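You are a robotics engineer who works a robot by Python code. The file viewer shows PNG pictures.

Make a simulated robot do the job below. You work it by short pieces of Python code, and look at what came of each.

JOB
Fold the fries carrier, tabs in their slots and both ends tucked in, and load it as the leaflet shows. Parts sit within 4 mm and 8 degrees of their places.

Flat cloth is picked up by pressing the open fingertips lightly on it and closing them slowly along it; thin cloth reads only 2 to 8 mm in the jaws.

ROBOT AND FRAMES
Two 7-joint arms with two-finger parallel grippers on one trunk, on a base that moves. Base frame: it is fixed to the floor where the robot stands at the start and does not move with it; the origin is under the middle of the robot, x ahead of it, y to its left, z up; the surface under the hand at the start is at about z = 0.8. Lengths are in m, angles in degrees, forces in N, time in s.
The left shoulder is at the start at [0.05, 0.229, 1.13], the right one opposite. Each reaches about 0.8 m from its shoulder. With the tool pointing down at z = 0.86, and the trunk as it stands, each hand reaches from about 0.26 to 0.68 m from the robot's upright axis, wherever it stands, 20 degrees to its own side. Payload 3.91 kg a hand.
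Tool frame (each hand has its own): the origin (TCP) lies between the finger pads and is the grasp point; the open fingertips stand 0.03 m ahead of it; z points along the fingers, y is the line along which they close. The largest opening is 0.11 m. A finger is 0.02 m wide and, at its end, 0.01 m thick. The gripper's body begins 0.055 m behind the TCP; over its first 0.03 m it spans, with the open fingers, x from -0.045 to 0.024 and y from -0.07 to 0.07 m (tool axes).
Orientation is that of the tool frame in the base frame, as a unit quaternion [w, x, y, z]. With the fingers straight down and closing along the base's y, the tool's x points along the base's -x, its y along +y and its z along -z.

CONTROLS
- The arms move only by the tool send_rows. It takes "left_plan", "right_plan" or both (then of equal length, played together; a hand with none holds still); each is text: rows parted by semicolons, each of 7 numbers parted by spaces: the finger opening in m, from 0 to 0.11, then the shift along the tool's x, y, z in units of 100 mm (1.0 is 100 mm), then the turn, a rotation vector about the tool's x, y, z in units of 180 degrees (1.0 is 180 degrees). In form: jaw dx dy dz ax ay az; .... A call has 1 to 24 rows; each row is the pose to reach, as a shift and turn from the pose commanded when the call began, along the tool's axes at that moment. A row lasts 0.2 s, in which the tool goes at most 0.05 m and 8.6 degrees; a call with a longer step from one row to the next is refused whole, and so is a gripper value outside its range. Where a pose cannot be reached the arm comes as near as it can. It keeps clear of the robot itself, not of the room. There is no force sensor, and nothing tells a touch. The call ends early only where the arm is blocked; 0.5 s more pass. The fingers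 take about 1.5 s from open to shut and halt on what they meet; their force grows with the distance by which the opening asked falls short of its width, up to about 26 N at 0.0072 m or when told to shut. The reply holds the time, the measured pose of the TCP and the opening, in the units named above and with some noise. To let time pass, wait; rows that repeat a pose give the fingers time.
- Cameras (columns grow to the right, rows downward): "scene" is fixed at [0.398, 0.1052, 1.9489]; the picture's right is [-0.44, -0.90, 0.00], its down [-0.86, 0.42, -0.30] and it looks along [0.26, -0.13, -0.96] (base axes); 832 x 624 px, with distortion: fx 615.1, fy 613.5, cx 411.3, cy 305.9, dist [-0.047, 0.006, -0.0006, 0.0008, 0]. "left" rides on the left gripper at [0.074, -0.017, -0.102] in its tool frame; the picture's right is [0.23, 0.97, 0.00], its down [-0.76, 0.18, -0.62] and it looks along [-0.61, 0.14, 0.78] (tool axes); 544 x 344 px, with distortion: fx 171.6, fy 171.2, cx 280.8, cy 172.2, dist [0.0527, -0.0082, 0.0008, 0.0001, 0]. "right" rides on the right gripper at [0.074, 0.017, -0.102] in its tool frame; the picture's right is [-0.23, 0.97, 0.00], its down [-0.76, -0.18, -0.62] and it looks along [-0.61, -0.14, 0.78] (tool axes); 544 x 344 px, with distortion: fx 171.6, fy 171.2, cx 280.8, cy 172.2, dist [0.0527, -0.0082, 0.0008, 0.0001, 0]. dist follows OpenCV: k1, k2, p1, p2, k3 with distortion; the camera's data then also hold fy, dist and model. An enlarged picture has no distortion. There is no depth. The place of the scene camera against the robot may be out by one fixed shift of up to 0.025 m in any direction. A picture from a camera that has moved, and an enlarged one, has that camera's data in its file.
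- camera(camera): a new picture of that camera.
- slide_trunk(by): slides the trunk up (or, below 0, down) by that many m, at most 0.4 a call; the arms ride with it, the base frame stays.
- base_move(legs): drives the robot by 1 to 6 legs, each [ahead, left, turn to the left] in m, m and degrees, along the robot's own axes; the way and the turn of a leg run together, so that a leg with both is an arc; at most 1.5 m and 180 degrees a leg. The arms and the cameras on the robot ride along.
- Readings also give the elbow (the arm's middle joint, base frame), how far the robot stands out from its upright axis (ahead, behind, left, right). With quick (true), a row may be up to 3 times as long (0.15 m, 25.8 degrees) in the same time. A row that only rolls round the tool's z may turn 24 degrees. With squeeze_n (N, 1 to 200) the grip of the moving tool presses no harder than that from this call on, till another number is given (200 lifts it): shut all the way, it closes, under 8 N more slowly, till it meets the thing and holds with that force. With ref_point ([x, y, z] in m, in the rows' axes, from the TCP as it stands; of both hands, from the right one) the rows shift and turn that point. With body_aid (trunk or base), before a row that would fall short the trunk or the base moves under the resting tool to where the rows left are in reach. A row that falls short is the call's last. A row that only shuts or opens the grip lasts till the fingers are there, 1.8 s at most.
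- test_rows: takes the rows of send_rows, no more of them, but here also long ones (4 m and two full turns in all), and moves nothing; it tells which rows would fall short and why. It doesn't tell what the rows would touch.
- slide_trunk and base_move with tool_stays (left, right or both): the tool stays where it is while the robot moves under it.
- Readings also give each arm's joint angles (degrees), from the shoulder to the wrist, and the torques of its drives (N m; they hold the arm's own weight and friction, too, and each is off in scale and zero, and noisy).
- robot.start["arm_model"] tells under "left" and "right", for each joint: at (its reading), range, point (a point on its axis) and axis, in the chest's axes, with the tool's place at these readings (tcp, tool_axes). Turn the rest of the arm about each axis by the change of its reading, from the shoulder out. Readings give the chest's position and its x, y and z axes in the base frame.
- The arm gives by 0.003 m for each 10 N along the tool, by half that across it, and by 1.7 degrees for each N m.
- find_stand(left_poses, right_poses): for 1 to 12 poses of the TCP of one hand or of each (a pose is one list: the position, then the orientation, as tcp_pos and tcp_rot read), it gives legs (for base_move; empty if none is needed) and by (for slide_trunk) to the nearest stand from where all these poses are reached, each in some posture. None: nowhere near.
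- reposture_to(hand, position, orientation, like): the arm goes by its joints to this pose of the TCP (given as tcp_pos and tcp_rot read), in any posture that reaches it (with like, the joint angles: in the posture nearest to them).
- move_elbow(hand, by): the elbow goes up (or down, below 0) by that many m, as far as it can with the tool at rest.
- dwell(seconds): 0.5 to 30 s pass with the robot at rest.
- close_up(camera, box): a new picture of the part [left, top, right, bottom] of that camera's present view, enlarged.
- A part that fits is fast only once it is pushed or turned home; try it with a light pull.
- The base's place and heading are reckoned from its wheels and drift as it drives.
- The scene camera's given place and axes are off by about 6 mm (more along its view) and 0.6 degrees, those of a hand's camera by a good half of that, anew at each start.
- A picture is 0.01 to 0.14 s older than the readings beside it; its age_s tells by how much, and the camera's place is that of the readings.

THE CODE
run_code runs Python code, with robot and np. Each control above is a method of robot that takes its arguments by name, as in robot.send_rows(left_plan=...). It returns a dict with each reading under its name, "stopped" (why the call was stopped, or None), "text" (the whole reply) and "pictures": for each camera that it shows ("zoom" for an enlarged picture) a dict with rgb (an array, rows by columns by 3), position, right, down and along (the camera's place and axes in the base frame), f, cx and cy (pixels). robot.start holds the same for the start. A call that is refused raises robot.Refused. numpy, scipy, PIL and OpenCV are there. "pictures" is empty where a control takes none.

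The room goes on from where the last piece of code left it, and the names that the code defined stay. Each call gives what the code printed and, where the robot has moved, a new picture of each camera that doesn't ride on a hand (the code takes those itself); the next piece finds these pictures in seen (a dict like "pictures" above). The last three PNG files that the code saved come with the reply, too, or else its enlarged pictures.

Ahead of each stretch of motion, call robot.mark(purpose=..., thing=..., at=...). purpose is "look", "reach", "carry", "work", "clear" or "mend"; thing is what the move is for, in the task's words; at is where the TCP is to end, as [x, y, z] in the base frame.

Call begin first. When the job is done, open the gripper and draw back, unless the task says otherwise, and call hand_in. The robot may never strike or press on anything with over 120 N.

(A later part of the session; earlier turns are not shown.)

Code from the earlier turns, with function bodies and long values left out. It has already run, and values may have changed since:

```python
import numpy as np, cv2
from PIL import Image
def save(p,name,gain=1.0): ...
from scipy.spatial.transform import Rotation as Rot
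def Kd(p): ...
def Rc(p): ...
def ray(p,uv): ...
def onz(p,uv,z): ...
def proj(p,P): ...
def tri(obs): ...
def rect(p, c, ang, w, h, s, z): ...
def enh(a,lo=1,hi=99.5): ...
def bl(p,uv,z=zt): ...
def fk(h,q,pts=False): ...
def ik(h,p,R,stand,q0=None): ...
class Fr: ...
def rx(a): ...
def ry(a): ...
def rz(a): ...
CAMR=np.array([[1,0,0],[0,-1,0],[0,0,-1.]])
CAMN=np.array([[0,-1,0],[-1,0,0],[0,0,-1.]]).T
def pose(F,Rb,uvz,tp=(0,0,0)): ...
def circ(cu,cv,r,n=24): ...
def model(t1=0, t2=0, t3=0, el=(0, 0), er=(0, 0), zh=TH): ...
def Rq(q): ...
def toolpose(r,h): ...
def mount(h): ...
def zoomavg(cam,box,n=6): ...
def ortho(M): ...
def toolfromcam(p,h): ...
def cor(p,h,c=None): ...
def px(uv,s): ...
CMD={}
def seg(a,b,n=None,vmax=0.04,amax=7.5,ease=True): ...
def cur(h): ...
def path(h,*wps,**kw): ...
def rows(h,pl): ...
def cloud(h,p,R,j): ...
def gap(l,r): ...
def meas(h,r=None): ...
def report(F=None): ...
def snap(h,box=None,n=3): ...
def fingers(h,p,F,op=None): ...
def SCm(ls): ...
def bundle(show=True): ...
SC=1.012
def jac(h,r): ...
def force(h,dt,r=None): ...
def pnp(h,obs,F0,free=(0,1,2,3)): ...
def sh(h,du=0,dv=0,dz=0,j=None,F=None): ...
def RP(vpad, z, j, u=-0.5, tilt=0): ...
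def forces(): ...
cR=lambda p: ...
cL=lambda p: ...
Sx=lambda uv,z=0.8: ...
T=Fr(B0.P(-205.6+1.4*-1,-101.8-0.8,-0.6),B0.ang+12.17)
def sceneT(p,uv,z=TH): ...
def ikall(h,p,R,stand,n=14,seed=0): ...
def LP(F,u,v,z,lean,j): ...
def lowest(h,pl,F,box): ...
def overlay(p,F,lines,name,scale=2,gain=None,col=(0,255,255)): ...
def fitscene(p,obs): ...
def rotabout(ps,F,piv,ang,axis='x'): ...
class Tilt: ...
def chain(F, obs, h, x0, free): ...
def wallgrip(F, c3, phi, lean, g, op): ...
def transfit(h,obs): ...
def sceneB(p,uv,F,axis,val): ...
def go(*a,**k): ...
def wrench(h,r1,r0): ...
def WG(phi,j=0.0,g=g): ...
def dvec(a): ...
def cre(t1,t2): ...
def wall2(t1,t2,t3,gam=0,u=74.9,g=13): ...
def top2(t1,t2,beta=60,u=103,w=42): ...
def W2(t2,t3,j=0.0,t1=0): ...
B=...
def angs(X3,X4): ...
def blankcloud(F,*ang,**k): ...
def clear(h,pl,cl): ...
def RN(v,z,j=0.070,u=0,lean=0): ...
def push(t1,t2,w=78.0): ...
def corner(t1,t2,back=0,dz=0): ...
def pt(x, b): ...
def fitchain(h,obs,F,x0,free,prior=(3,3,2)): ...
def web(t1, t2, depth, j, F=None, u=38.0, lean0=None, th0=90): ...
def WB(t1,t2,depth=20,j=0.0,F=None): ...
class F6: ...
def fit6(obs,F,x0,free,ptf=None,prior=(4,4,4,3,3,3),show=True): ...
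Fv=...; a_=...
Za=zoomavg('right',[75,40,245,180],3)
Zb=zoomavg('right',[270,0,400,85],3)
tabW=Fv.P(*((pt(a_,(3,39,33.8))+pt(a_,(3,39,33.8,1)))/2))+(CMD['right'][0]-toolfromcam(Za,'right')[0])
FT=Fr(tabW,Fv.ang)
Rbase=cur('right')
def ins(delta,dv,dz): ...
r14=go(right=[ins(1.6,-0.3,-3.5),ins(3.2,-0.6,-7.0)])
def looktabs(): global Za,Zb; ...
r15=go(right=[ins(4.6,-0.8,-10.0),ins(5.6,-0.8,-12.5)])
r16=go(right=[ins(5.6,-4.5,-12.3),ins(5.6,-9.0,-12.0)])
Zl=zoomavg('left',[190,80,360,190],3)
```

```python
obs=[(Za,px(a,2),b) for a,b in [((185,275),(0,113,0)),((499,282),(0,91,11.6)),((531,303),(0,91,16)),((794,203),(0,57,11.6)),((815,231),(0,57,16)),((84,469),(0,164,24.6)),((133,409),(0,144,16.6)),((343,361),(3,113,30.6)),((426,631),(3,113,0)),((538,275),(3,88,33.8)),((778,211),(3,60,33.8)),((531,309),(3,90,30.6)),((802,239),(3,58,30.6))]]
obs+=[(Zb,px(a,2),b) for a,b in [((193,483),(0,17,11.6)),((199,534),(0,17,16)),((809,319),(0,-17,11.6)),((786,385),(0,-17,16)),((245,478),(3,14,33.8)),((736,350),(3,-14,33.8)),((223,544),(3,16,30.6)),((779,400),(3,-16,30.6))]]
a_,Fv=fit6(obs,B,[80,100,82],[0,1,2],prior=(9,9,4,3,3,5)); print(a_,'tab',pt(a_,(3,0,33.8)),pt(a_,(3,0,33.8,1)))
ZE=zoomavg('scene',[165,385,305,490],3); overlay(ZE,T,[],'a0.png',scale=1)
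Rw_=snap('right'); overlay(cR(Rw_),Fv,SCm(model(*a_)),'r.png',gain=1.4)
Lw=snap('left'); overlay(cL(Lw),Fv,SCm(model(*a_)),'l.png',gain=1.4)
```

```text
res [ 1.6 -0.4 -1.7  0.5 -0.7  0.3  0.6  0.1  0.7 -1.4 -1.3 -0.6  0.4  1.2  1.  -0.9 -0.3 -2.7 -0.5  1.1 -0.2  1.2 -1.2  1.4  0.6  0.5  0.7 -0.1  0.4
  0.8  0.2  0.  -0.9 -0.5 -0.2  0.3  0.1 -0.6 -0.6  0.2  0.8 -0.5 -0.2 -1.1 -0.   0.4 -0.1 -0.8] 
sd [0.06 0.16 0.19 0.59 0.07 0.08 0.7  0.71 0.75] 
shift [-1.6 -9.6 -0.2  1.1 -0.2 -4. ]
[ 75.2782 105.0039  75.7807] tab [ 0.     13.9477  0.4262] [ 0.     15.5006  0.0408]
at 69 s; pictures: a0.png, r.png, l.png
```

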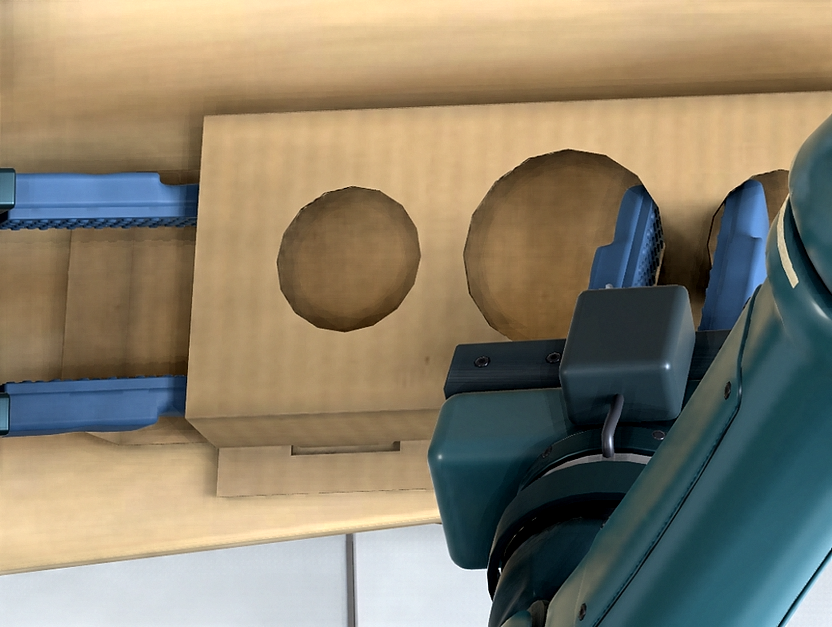

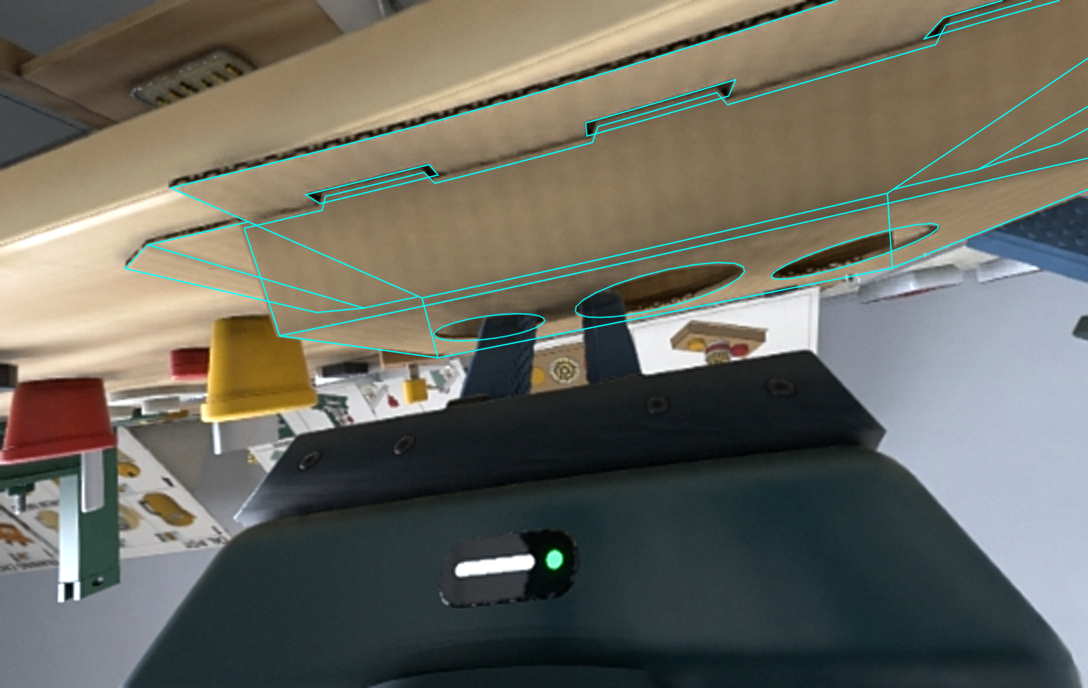

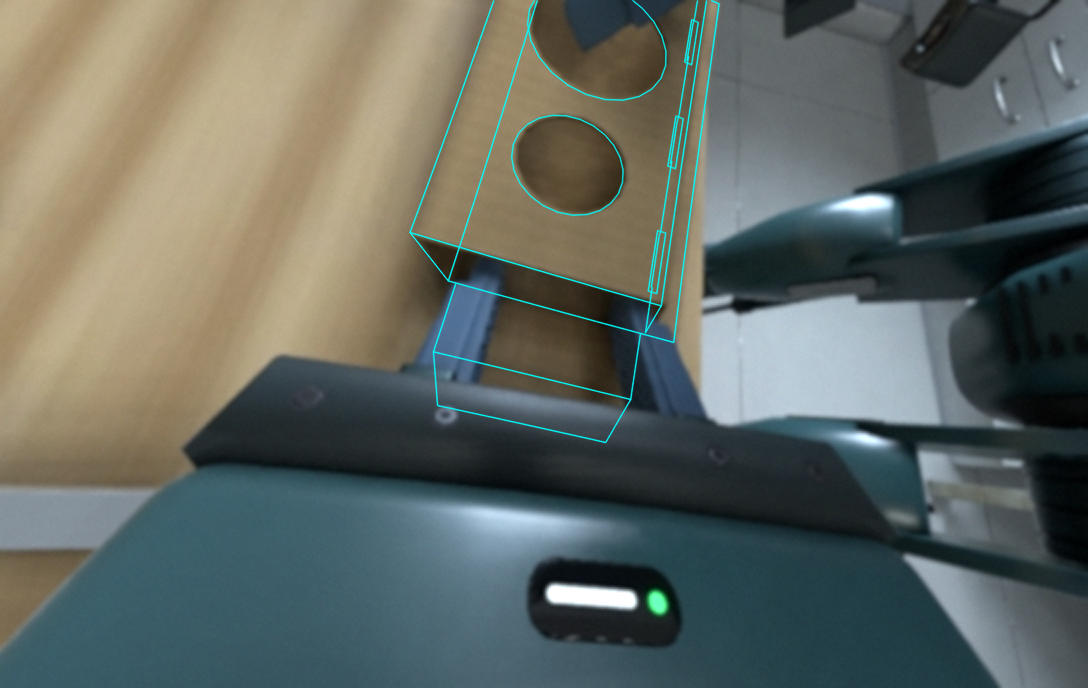

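```python
B=Fr([Fv.o[0],Fv.o[1],T.o[2]],Fv.ang); print(T.inv(B.o),B.ang-T.ang)
def LC(F,u,v,z,lean,j,tilt=0): return pose(F,rx(tilt)@ry(-lean)@CAMR,(u,v,z),(-10,0,30))+(j,)
p,R,j=ins(5.6,-5.8,-11.8); Rrel=(p,Rot.from_euler('z',-1.6,degrees=True).as_matrix()@R,j)
pr=[Rrel]*3
p0,R0,_=cur('left')
w0=(p0+[0,0,0.0065],R0,0.048); w1=(w0[0]-B.u*0.024+[0,0,0.006],R0,0.048)
pl=[cur('left')]+path('left',w0+(1,),w1+(2,),LC(B,-138,62,42,38,0.085)+(3,),LC(B,-84,65,44,26,0.110)+(4,),ease=False)
go(pl,pr,test=True)
print(clear('left',pl,blankcloud(B,75,105,76)))
robot.mark(purpose="reach",thing="fries carrier",at=list(map(float,pl[-1][0])))
r17=go(pl,pr)
Rw_=snap('right'); overlay(cR(Rw_),B,SCm(model(75,105,76)),'r.png',gain=1.4)
Lw=snap('left'); overlay(cL(Lw),B,SCm(model(75,105,76)),'l.png',gain=1.4)
Zb=zoomavg('right',[270,0,400,85],3); overlay(cR(Zb),B,[],'a1.png')
```

```text
[235.9148   4.3695   0.    ] -4.459374616392889
rows 11 hand gap 0.036 10
every row is in reach
[ 4.  3.  4. 11.  9. 13. 20. 12.  8.  9. 11.]
t 71.4
left tcp [-88.2  65.6  74.8] err [-0.   0.6 -0.5] rot [ 0.17 -0.19  0.21] open 0.1094 q [97.7, 44.9, -115.4, 124.7, -90.8, 45.0, -13.6]
right tcp [37.4 59.5 43.1] err [-0.3 -1.7  1.9] rot [-0.25  0.38 -0.1 ] open 0.0217 q [101.7, 0.7, -135.5, 132.7, -146.6, 86.9, -32.4]
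at 71 s; pictures: scene, r.png, l.png, a1.png
```

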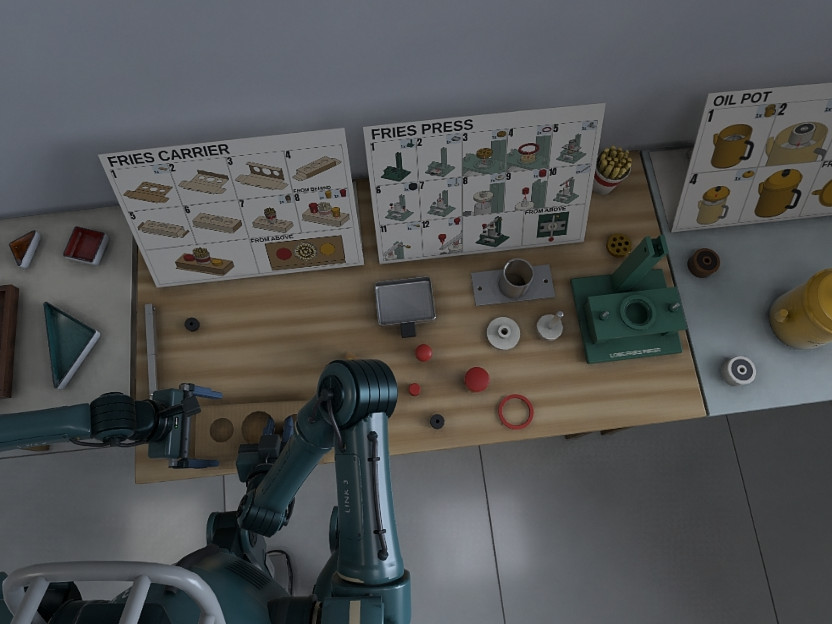

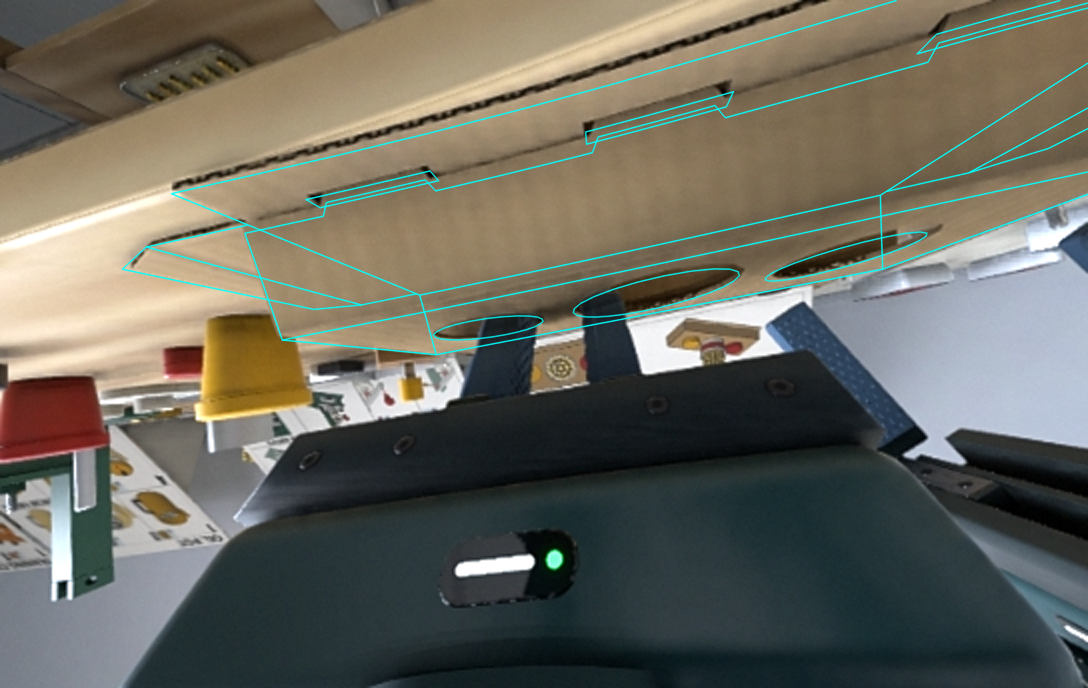

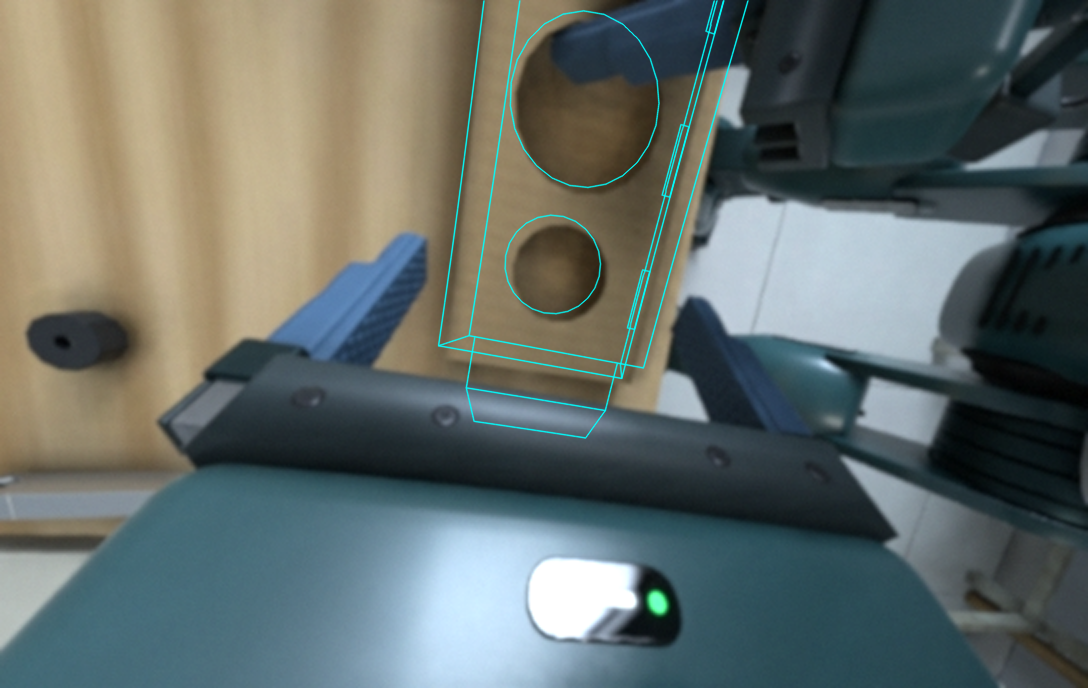

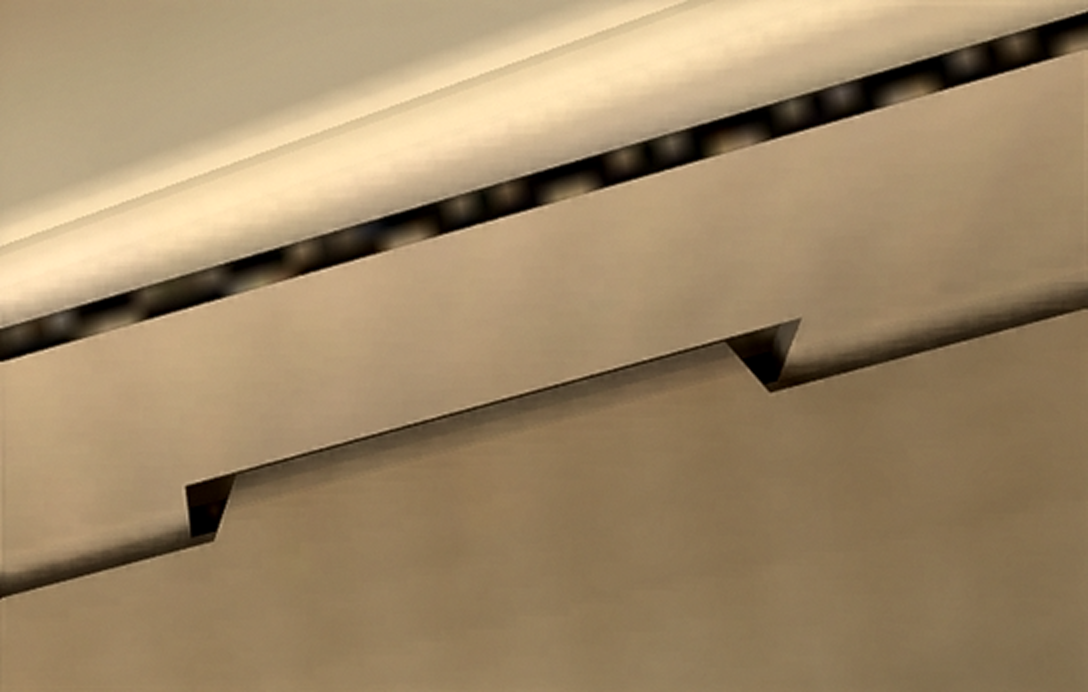

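```python
Zl=zoomavg('left',[195,85,365,205],3); overlay(cL(Zl),B,[],'a0.png')
```

```text
at 71 s; pictures: a0.png
```

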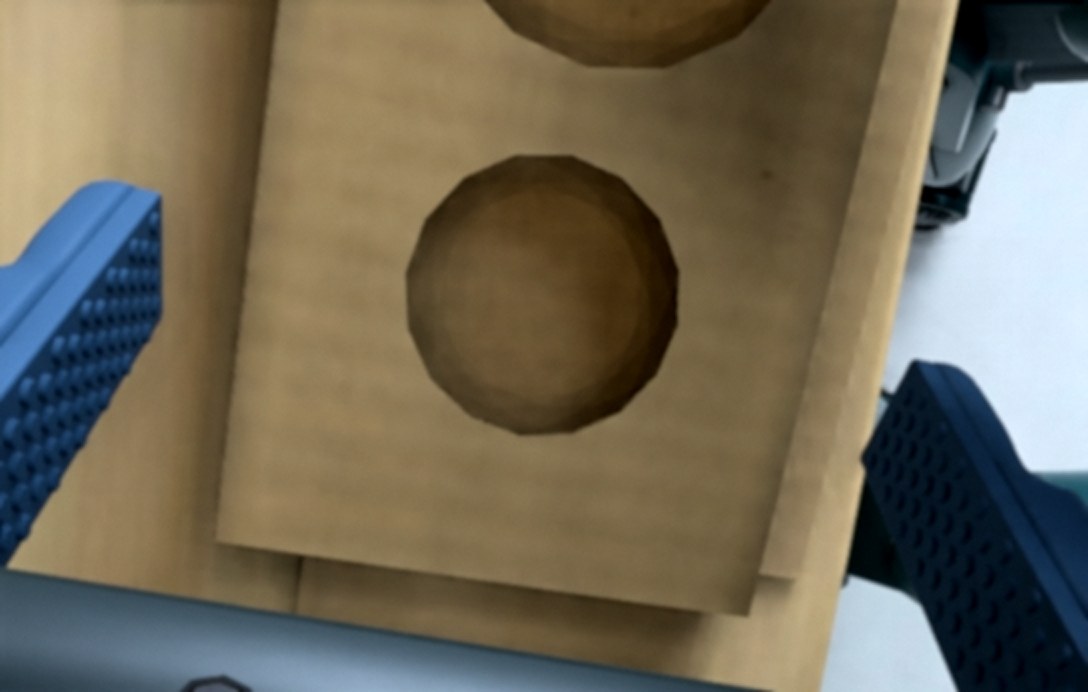

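```python
cl=cL(Zl)
P1=B.inv(onz(cl,[px((217,541),2),px((279,0),2),px((749,616),2),px((897,0),2),px((542,295),2)],T.o[2]+0.0347)); print(P1)
print(B.inv(onz(cl,[px((795,579),2)],T.o[2]+0.0016)))
t,R=toolfromcam(Zl,'left'); print('cam tcp',B.inv(t),'cmd',B.inv(CMD['left'][0]))
print([B.inv(t+R@np.array([-0.01,s*0.0556,0.03])) for s in(-1,1)])
```

```text
[[-119.9506  109.5505   34.7   ]
 [ -36.0295  112.3065   34.7   ]
 [-116.6771   17.2221   34.7   ]
 [ -13.7845   19.9514   34.7   ]
 [ -69.7078   65.0959   34.7   ]]
[[-116.4904   -3.3784    1.6   ]]
cam tcp [-89.1349  64.6248  74.9805] cmd [-88.1632  65.      75.3475]
[array([-84.9785, 120.3266,  43.8133]), array([-84.7298,   9.1274,  43.4846])]
at 71 s; pictures: none, as the robot has not moved
```

```python
FL=Fr(B.P(-84,61.2,0),B.ang+1.7)
pl=[LC(FL,0,0,38,26,0.110),LC(FL,0,0,22,26,0.110),LC(FL,0,0,8,26,0.110),LC(FL,0,0,3.2,26,0.110),LC(FL,0,0,3.2,26,0.102),LC(FL,0,1.7,3.2,26,0.094),LC(FL,0,3.4,3.2,26,0.085),LC(FL,0,3.4,3.2,26,0.0)]
robot.mark(purpose="work",thing="fries carrier",at=list(map(float,pl[-1][0])))
r18=go(pl,squeeze_n=16); wrench('right',r18,r17)
looktabs()
Zl=zoomavg('left',[195,60,365,205],3); overlay(cL(Zl),B,[],'a2.png')
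```

```text
t 73.8
left tcp [-87.7  62.7  33.7] err [ 0.6 -1.8 -0.8] rot [-0.55 -0.21 -0.22] open 0.0993 q [92.1, 43.5, -117.6, 122.4, -97.8, 41.4, -10.6]
right tcp [37.5 61.1 42.1] err [-0.2 -0.2  0.9] rot [-0.25  0.38 -0.1 ] open 0.0215 q [101.7, 0.7, -135.5, 132.5, -146.4, 86.9, -32.5]
right dtorque [-0.96 -1.2   0.26  0.37  0.1  -0.19 -0.06] F [3.5 3.1 2.2] M [-0.541  0.52   0.409]
at 74 s; pictures: scene, a0.png, a1.png, a2.png
```

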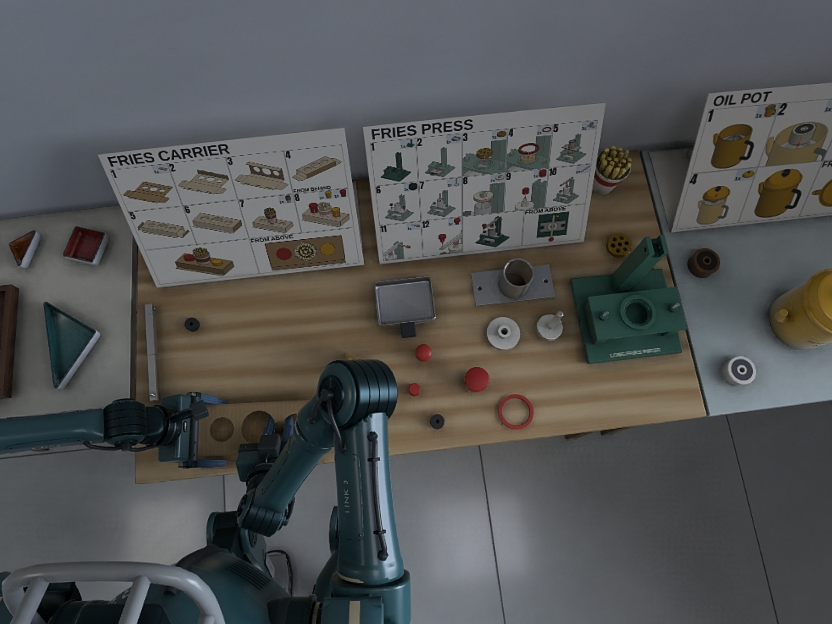

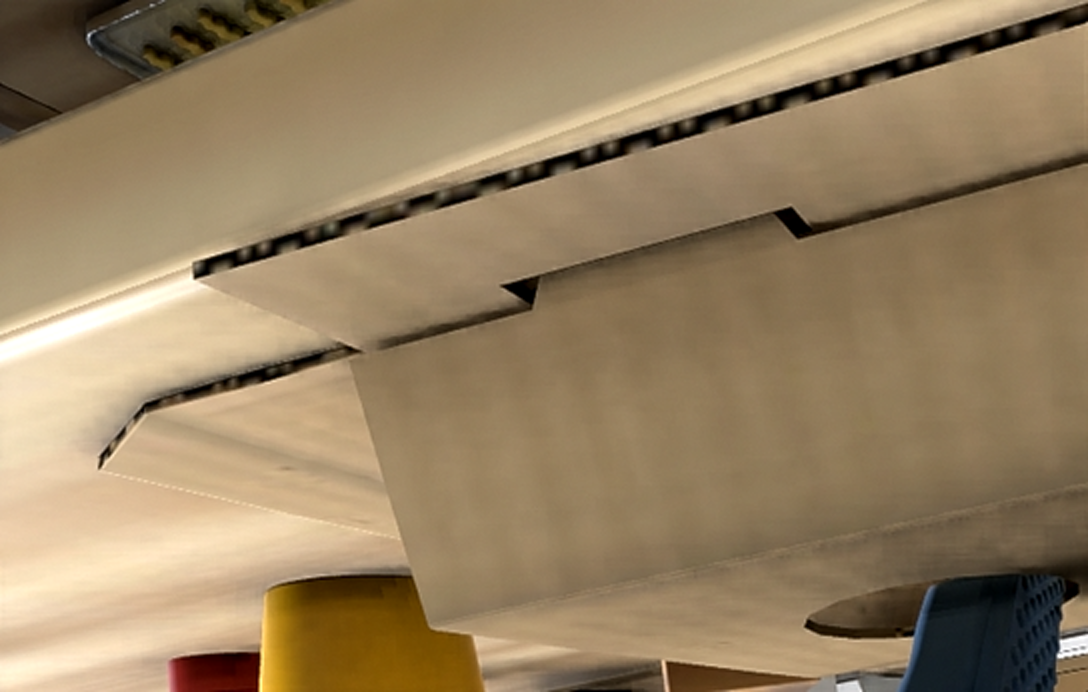

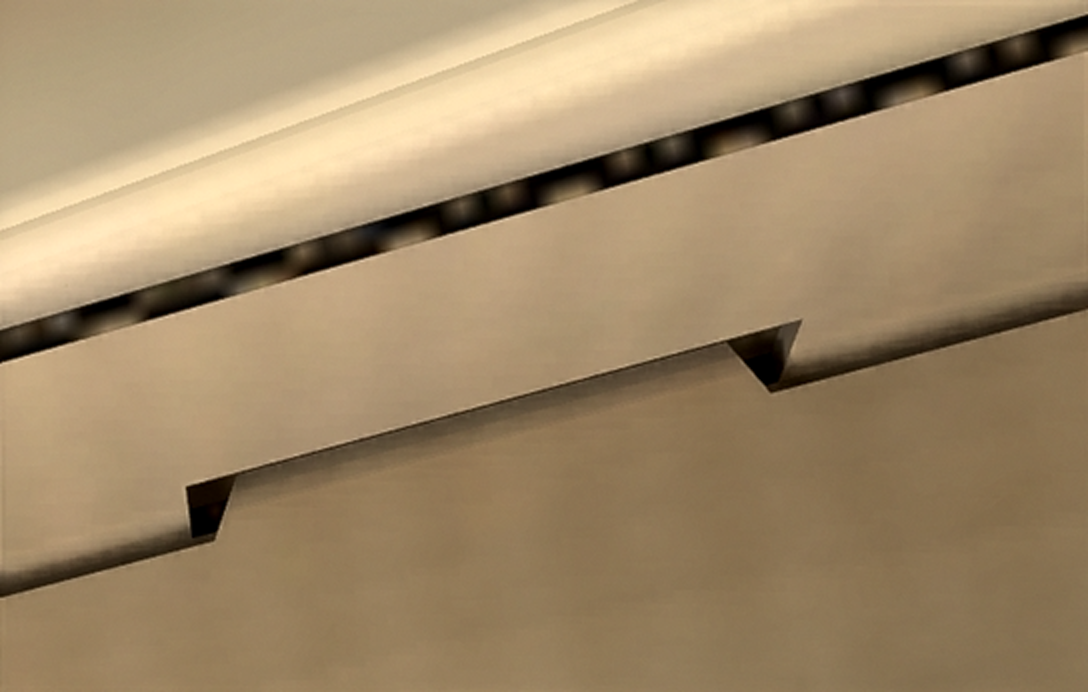

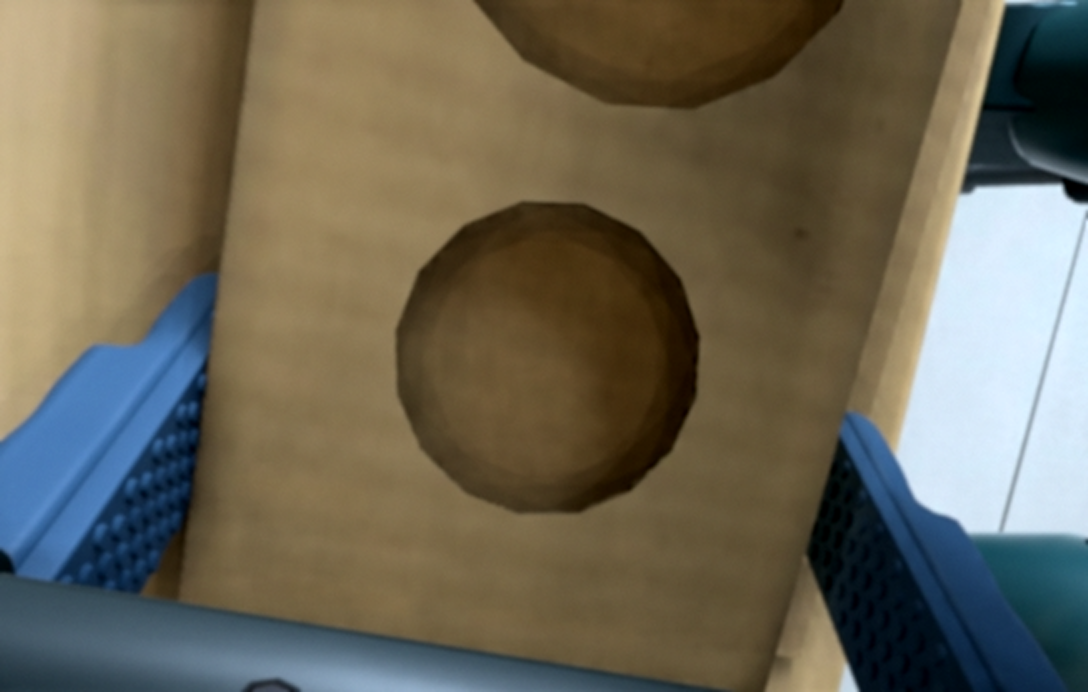

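```python
r19=go(right=[sh('right',j=0.040)],squeeze_n=200)
Zb=zoomavg('right',[270,0,400,85],3); overlay(cR(Zb),B,[],'a1.png')
Rw_=snap('right'); overlay(cR(Rw_),B,[],'r.png',gain=1.4)
```

```text
t 74.7
left tcp [-88.7  63.8  34.4] err [-0.5 -0.6 -0.1] rot [-0.05 -0.16  0.16] open 0.0991 q [92.2, 43.6, -117.6, 122.3, -98.1, 41.4, -10.4]
right tcp [37.  61.  42.6] err [-0.7 -0.3  1.4] rot [ 0.   -0.04 -0.18] open 0.0405 q [101.4, 0.1, -135.6, 132.3, -146.2, 87.4, -32.4]
at 75 s; pictures: scene, a1.png, r.png
```

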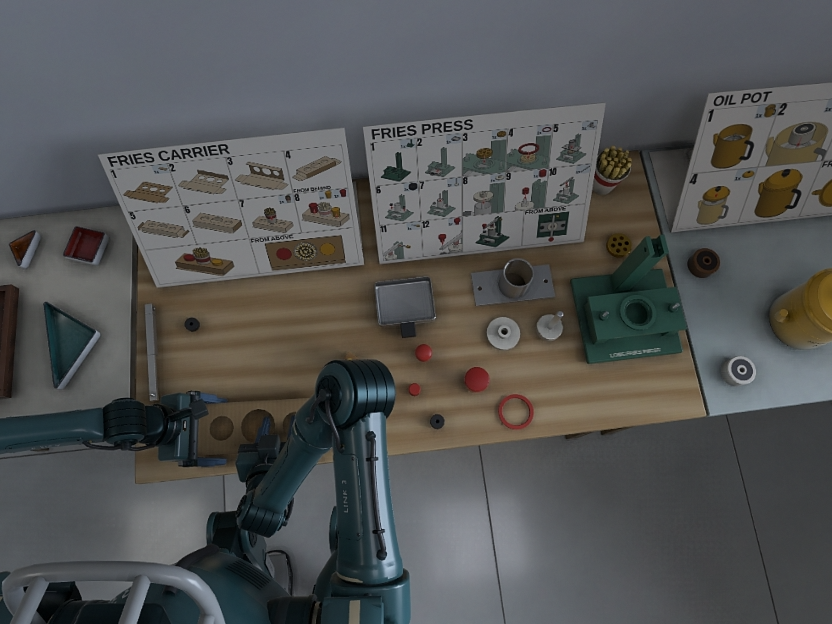

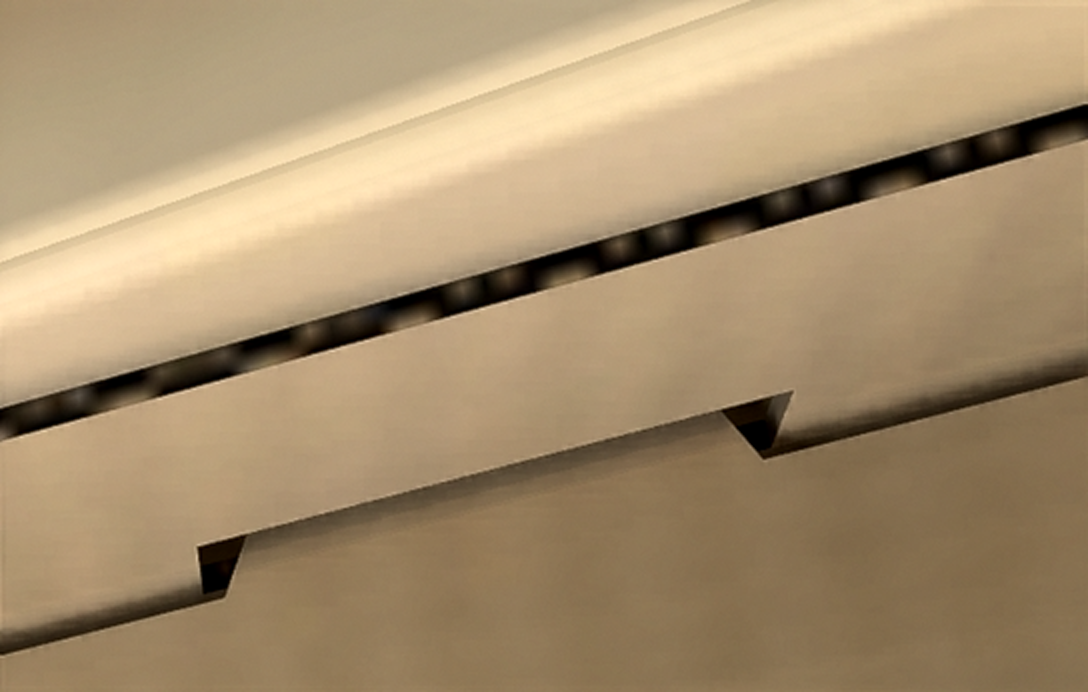

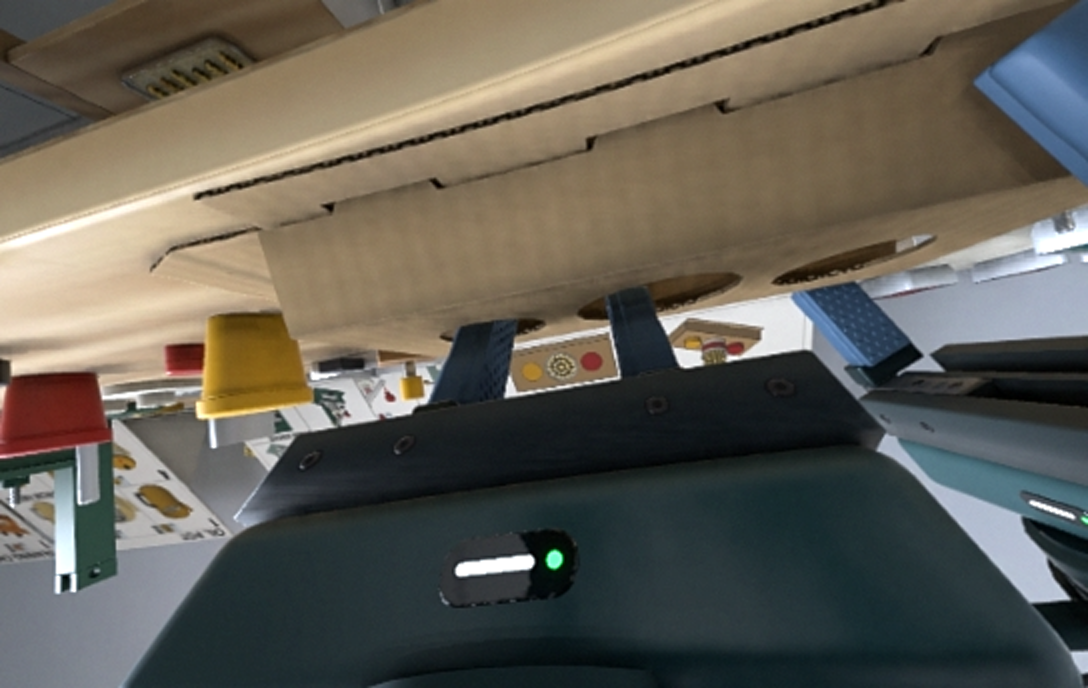

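```python
r20=go([cur('left')]*3,squeeze_n=200)
Zb=zoomavg('right',[270,0,400,85],3); overlay(cR(Zb),B,[],'a1.png')
Rw_=snap('right'); overlay(cR(Rw_),B,[],'r.png',gain=1.4)
```

```text
t 75.4
left tcp [-88.7  63.8  34.2] err [-0.4 -0.7 -0.3] rot [-0.51 -0.27  0.05] open 0.0988 q [92.2, 43.6, -117.5, 122.2, -97.6, 41.5, -10.7]
right tcp [36.9 60.8 42.4] err [-0.8 -0.4  1.2] rot [ 0.03 -0.14 -0.23] open 0.0405 q [101.4, 0.1, -135.6, 132.3, -146.2, 87.4, -32.4]
at 75 s; pictures: scene, a1.png, r.png
```

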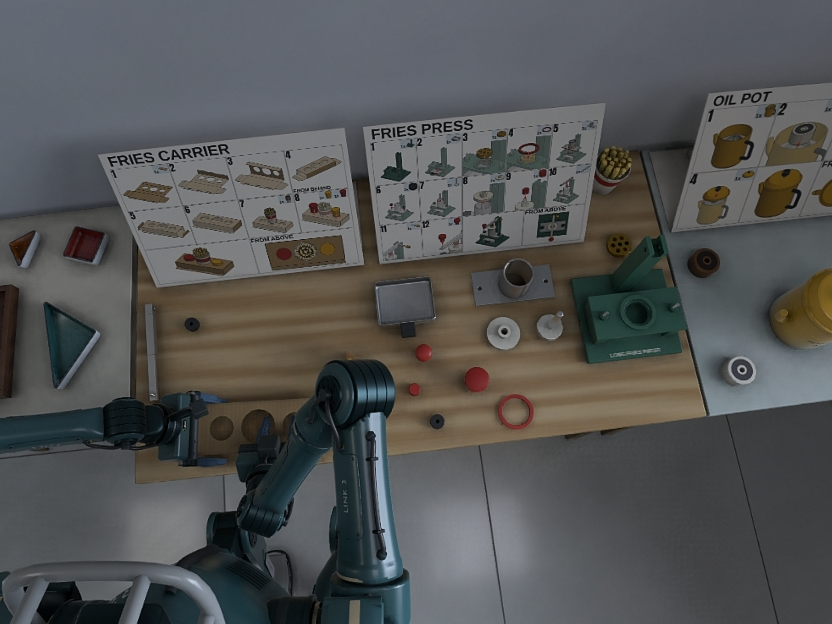

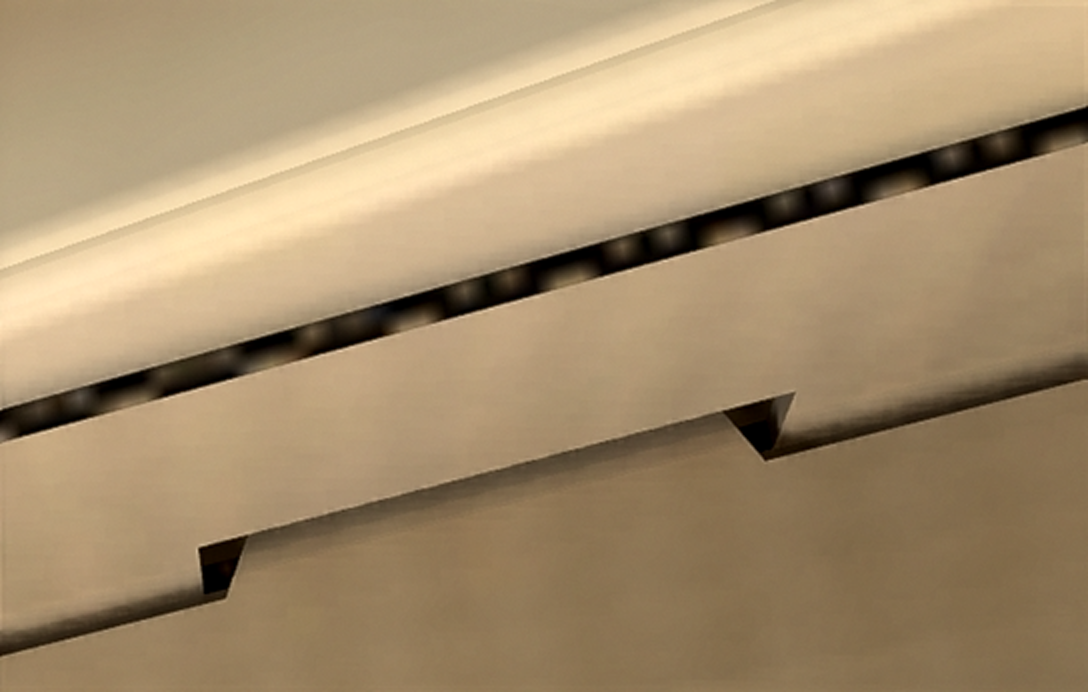

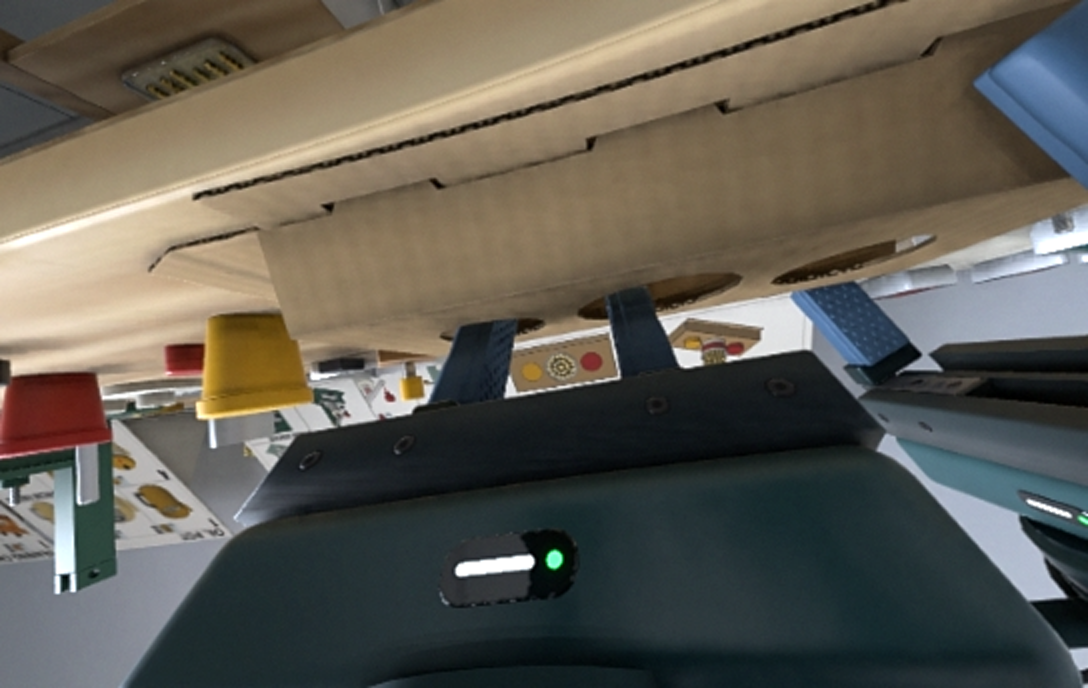

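```python
Fs=fitscene(ZE,[((217,496),(-113,0)),((291,455),(-91,11.6)),((401,451),(-57,11.6))])
for uv in [(186,416),(204,116),(348.5,258.5)]: print(Fs.inv(T.P(*sceneT(ZE,uv,34.8))))
print(sceneB(ZE,(186,416),Fs,0,-113*SC),sceneB(ZE,(217,446),Fs,0,-113*SC))
Za=zoomavg('right',[75,70,245,190],3); overlay(cR(Za),B,[],'a0.png')
Zc=zoomavg('right',[440,0,544,110],3); overlay(cR(Zc),B,[],'a1.png')
r=robot.close_up(camera="scene",box=[180,205,250,245]); save(r['pictures']['zoom'],'a2.png',1.7)
```

```text
origin in T [236.1566   4.959 ] angle -4.449093262902647 res 0.1
[-114.4162   22.4652   34.8   ]
[-115.2573  114.1862   34.8   ]
[-67.3285  68.4718  34.8   ]
[-114.356    22.4172   34.9579] [-114.356    15.0194    4.8741]
at 75 s; pictures: a0.png, a1.png, a2.png
```

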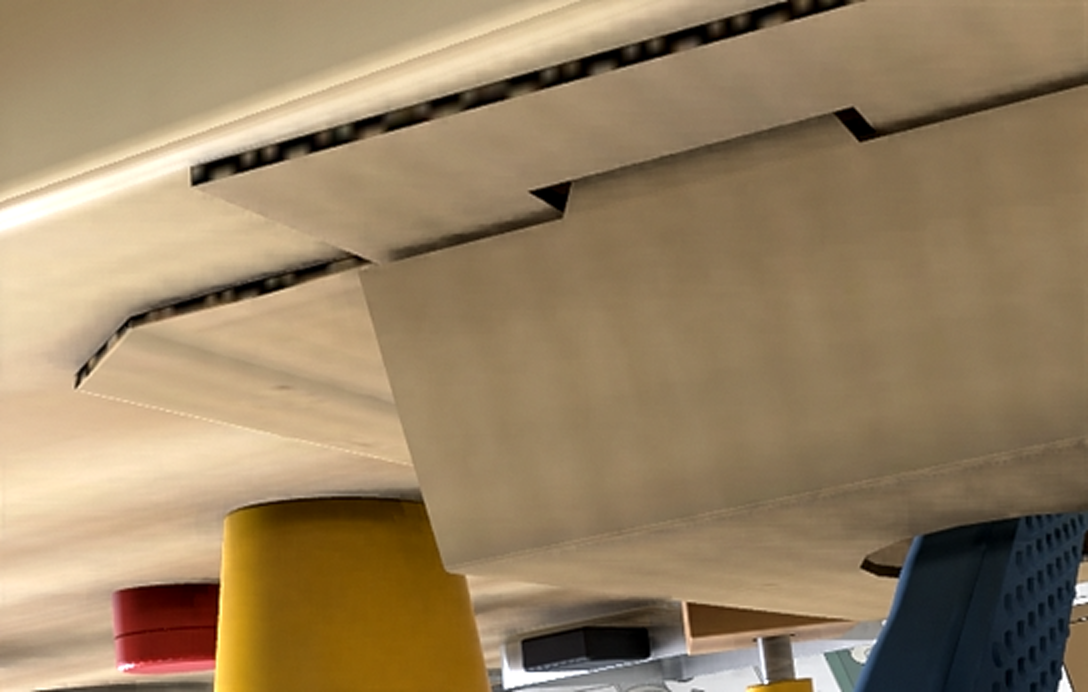

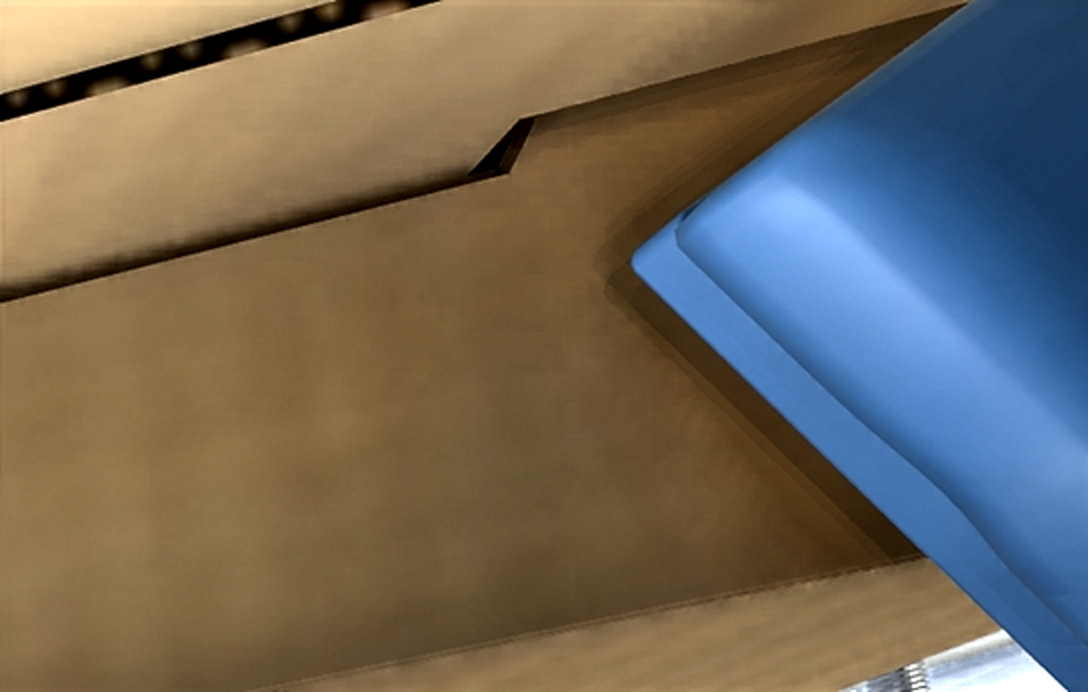

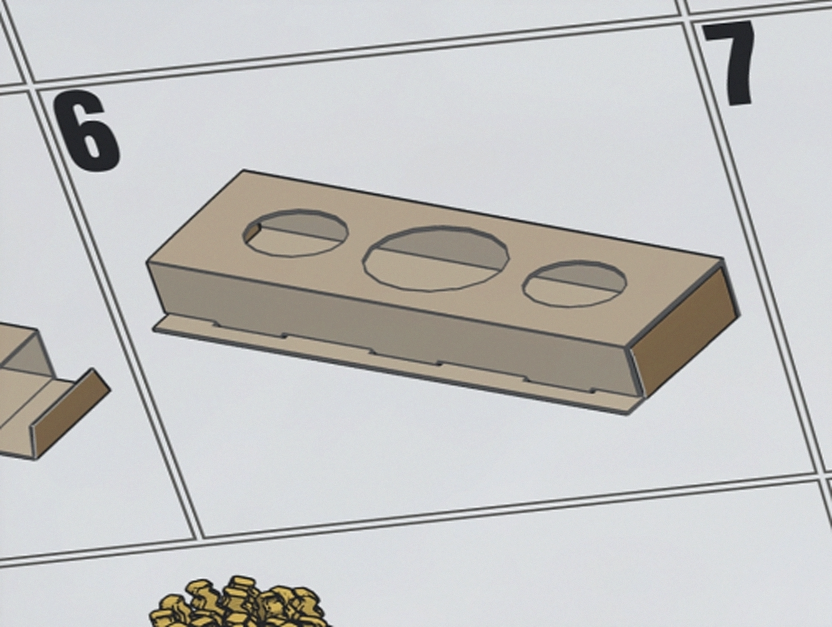

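```python
obs=[(Za,px(a,2),b) for a,b in [((190,186),(0,113,0)),((528,192),(0,91,11.6)),((854,106),(0,57,11.6)),((75,389),(0,164,24.6)),((129,328),(0,144,16.6)),((359,271),(3,113,30.6)),((446,571),(3,113,0)),((563,217),(3,90,30.6)),((859,141),(3,58,30.6))]]
obs+=[(Zb,px(a,2),b) for a,b in [((197,548),(0,17,11.6)),((795,391),(0,-17,11.6)),((226,597),(3,16,30.6)),((766,460),(3,-16,30.6))]]
obs+=[(Zc,px(a,2),b) for a,b in [((519,119),(0,-57,11.6)),((509,173),(3,-58,30.6))]]
a_,Fv=fit6(obs,B,[75,105,76],[0,1,2],prior=(9,9,4,3,3,5)); print(a_,'tab',pt(a_,(3,0,33.8)))
t,R=toolfromcam(Za,'right'); print('cam-cmd',B.inv(t)-B.inv(CMD['right'][0]))
B=Fr([Fv.o[0],Fv.o[1],T.o[2]],Fv.ang); print(T.inv(B.o),B.ang-T.ang, 'L',B.inv(CMD['left'][0]))
def RLip(u,v,z,j=0.0,lean=25): return pose(B,ry(lean)@CAMN,(u,v,z),(-10,-7,30))+(j,)
p0,R0,_=cur('right')
w1=(p0-R0[:,2]*0.046,R0,0.040)
pr=path('right',w1+(3,),RLip(-20,4,34,0.012)+(8,),RLip(-36,9,9)+(3,),ease=False)
go(right=pr,test=True)
print(clear('right',pr,blankcloud(B,75,105,76)),[round(gap(cur('left'),p),3) for p in pr])
```

```text
res [ 1.6  0.  -1.3  0.4 -0.2  0.4 -0.9 -0.3  0.9  0.3 -0.3  0.2 -0.4 -2.6 -1.7  1.5  1.1  0.8  0.4 -0.4  0.9 -0.3 -1.   0.6  1.5 -0.4  0.  -0.2 -0.9
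  0.  -0.   0.3 -0.1  0.7 -0.   0.3] 
sd [0.08 0.1  0.16 0.68 0.06 0.06 0.78 0.8  0.87] 
shift [-0.1  2.5 -0.5  2.1 -0.1  1.3]
[ 75.1686 105.3329  75.2051] tab [ 0.     13.8084  0.116 ]
cam-cmd [-0.0977 -1.2903 -0.0499]
[236.0212   6.9048   0.    ] -3.124695515451524 L [-86.7045  63.976   34.5475]
rows 14 hand gap 0.009 13
every row is in reach
[ 0.  1. 10.  7.  3.  3.  3.  3.  5. 11. 17. 14. 11.  7.] [np.float64(0.045), np.float64(0.05), np.float64(0.055), np.float64(0.052), np.float64(0.048), np.float64(0.045), np.float64(0.041), np.float64(0.035), np.float64(0.028), np.float64(0.02), np.float64(0.014), np.float64(0.012), np.float64(0.011), np.float64(0.009)]
at 75 s; pictures: scene
```

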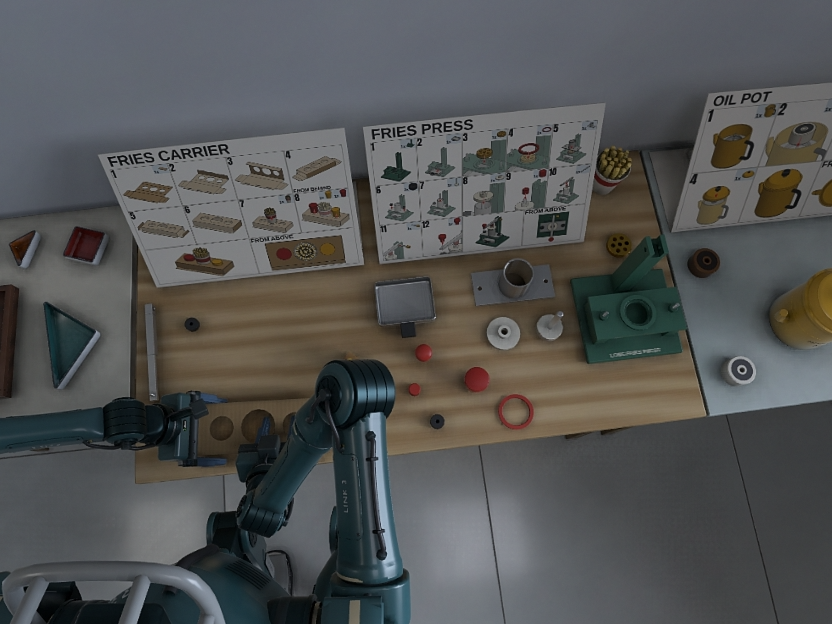

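```python
import inspect
ps=robot.camera(camera='scene')['pictures']['scene']
Image.fromarray(ps['rgb']).resize((1248,936),Image.BICUBIC).save('s.png')
pl_=snap('left'); pr_=snap('right')
overlay(cL(pl_),B,[],'l.png'); overlay(cR(pr_),B,[],'r.png')
report()
```

```text
left tcp [-87.2  63.3  34.2] err [-0.5 -0.7 -0.3] rot [-0.52 -0.26  0.05] open 0.0988 q [92.2, 43.6, -117.5, 122.2, -97.6, 41.5, -10.7]
right tcp [38.4 57.4 42.4] err [-0.8 -0.4  1.2] rot [ 0.02 -0.14 -0.23] open 0.0405 q [101.4, 0.1, -135.6, 132.3, -146.2, 87.4, -32.4]
at 75 s; pictures: s.png, l.png, r.png
```

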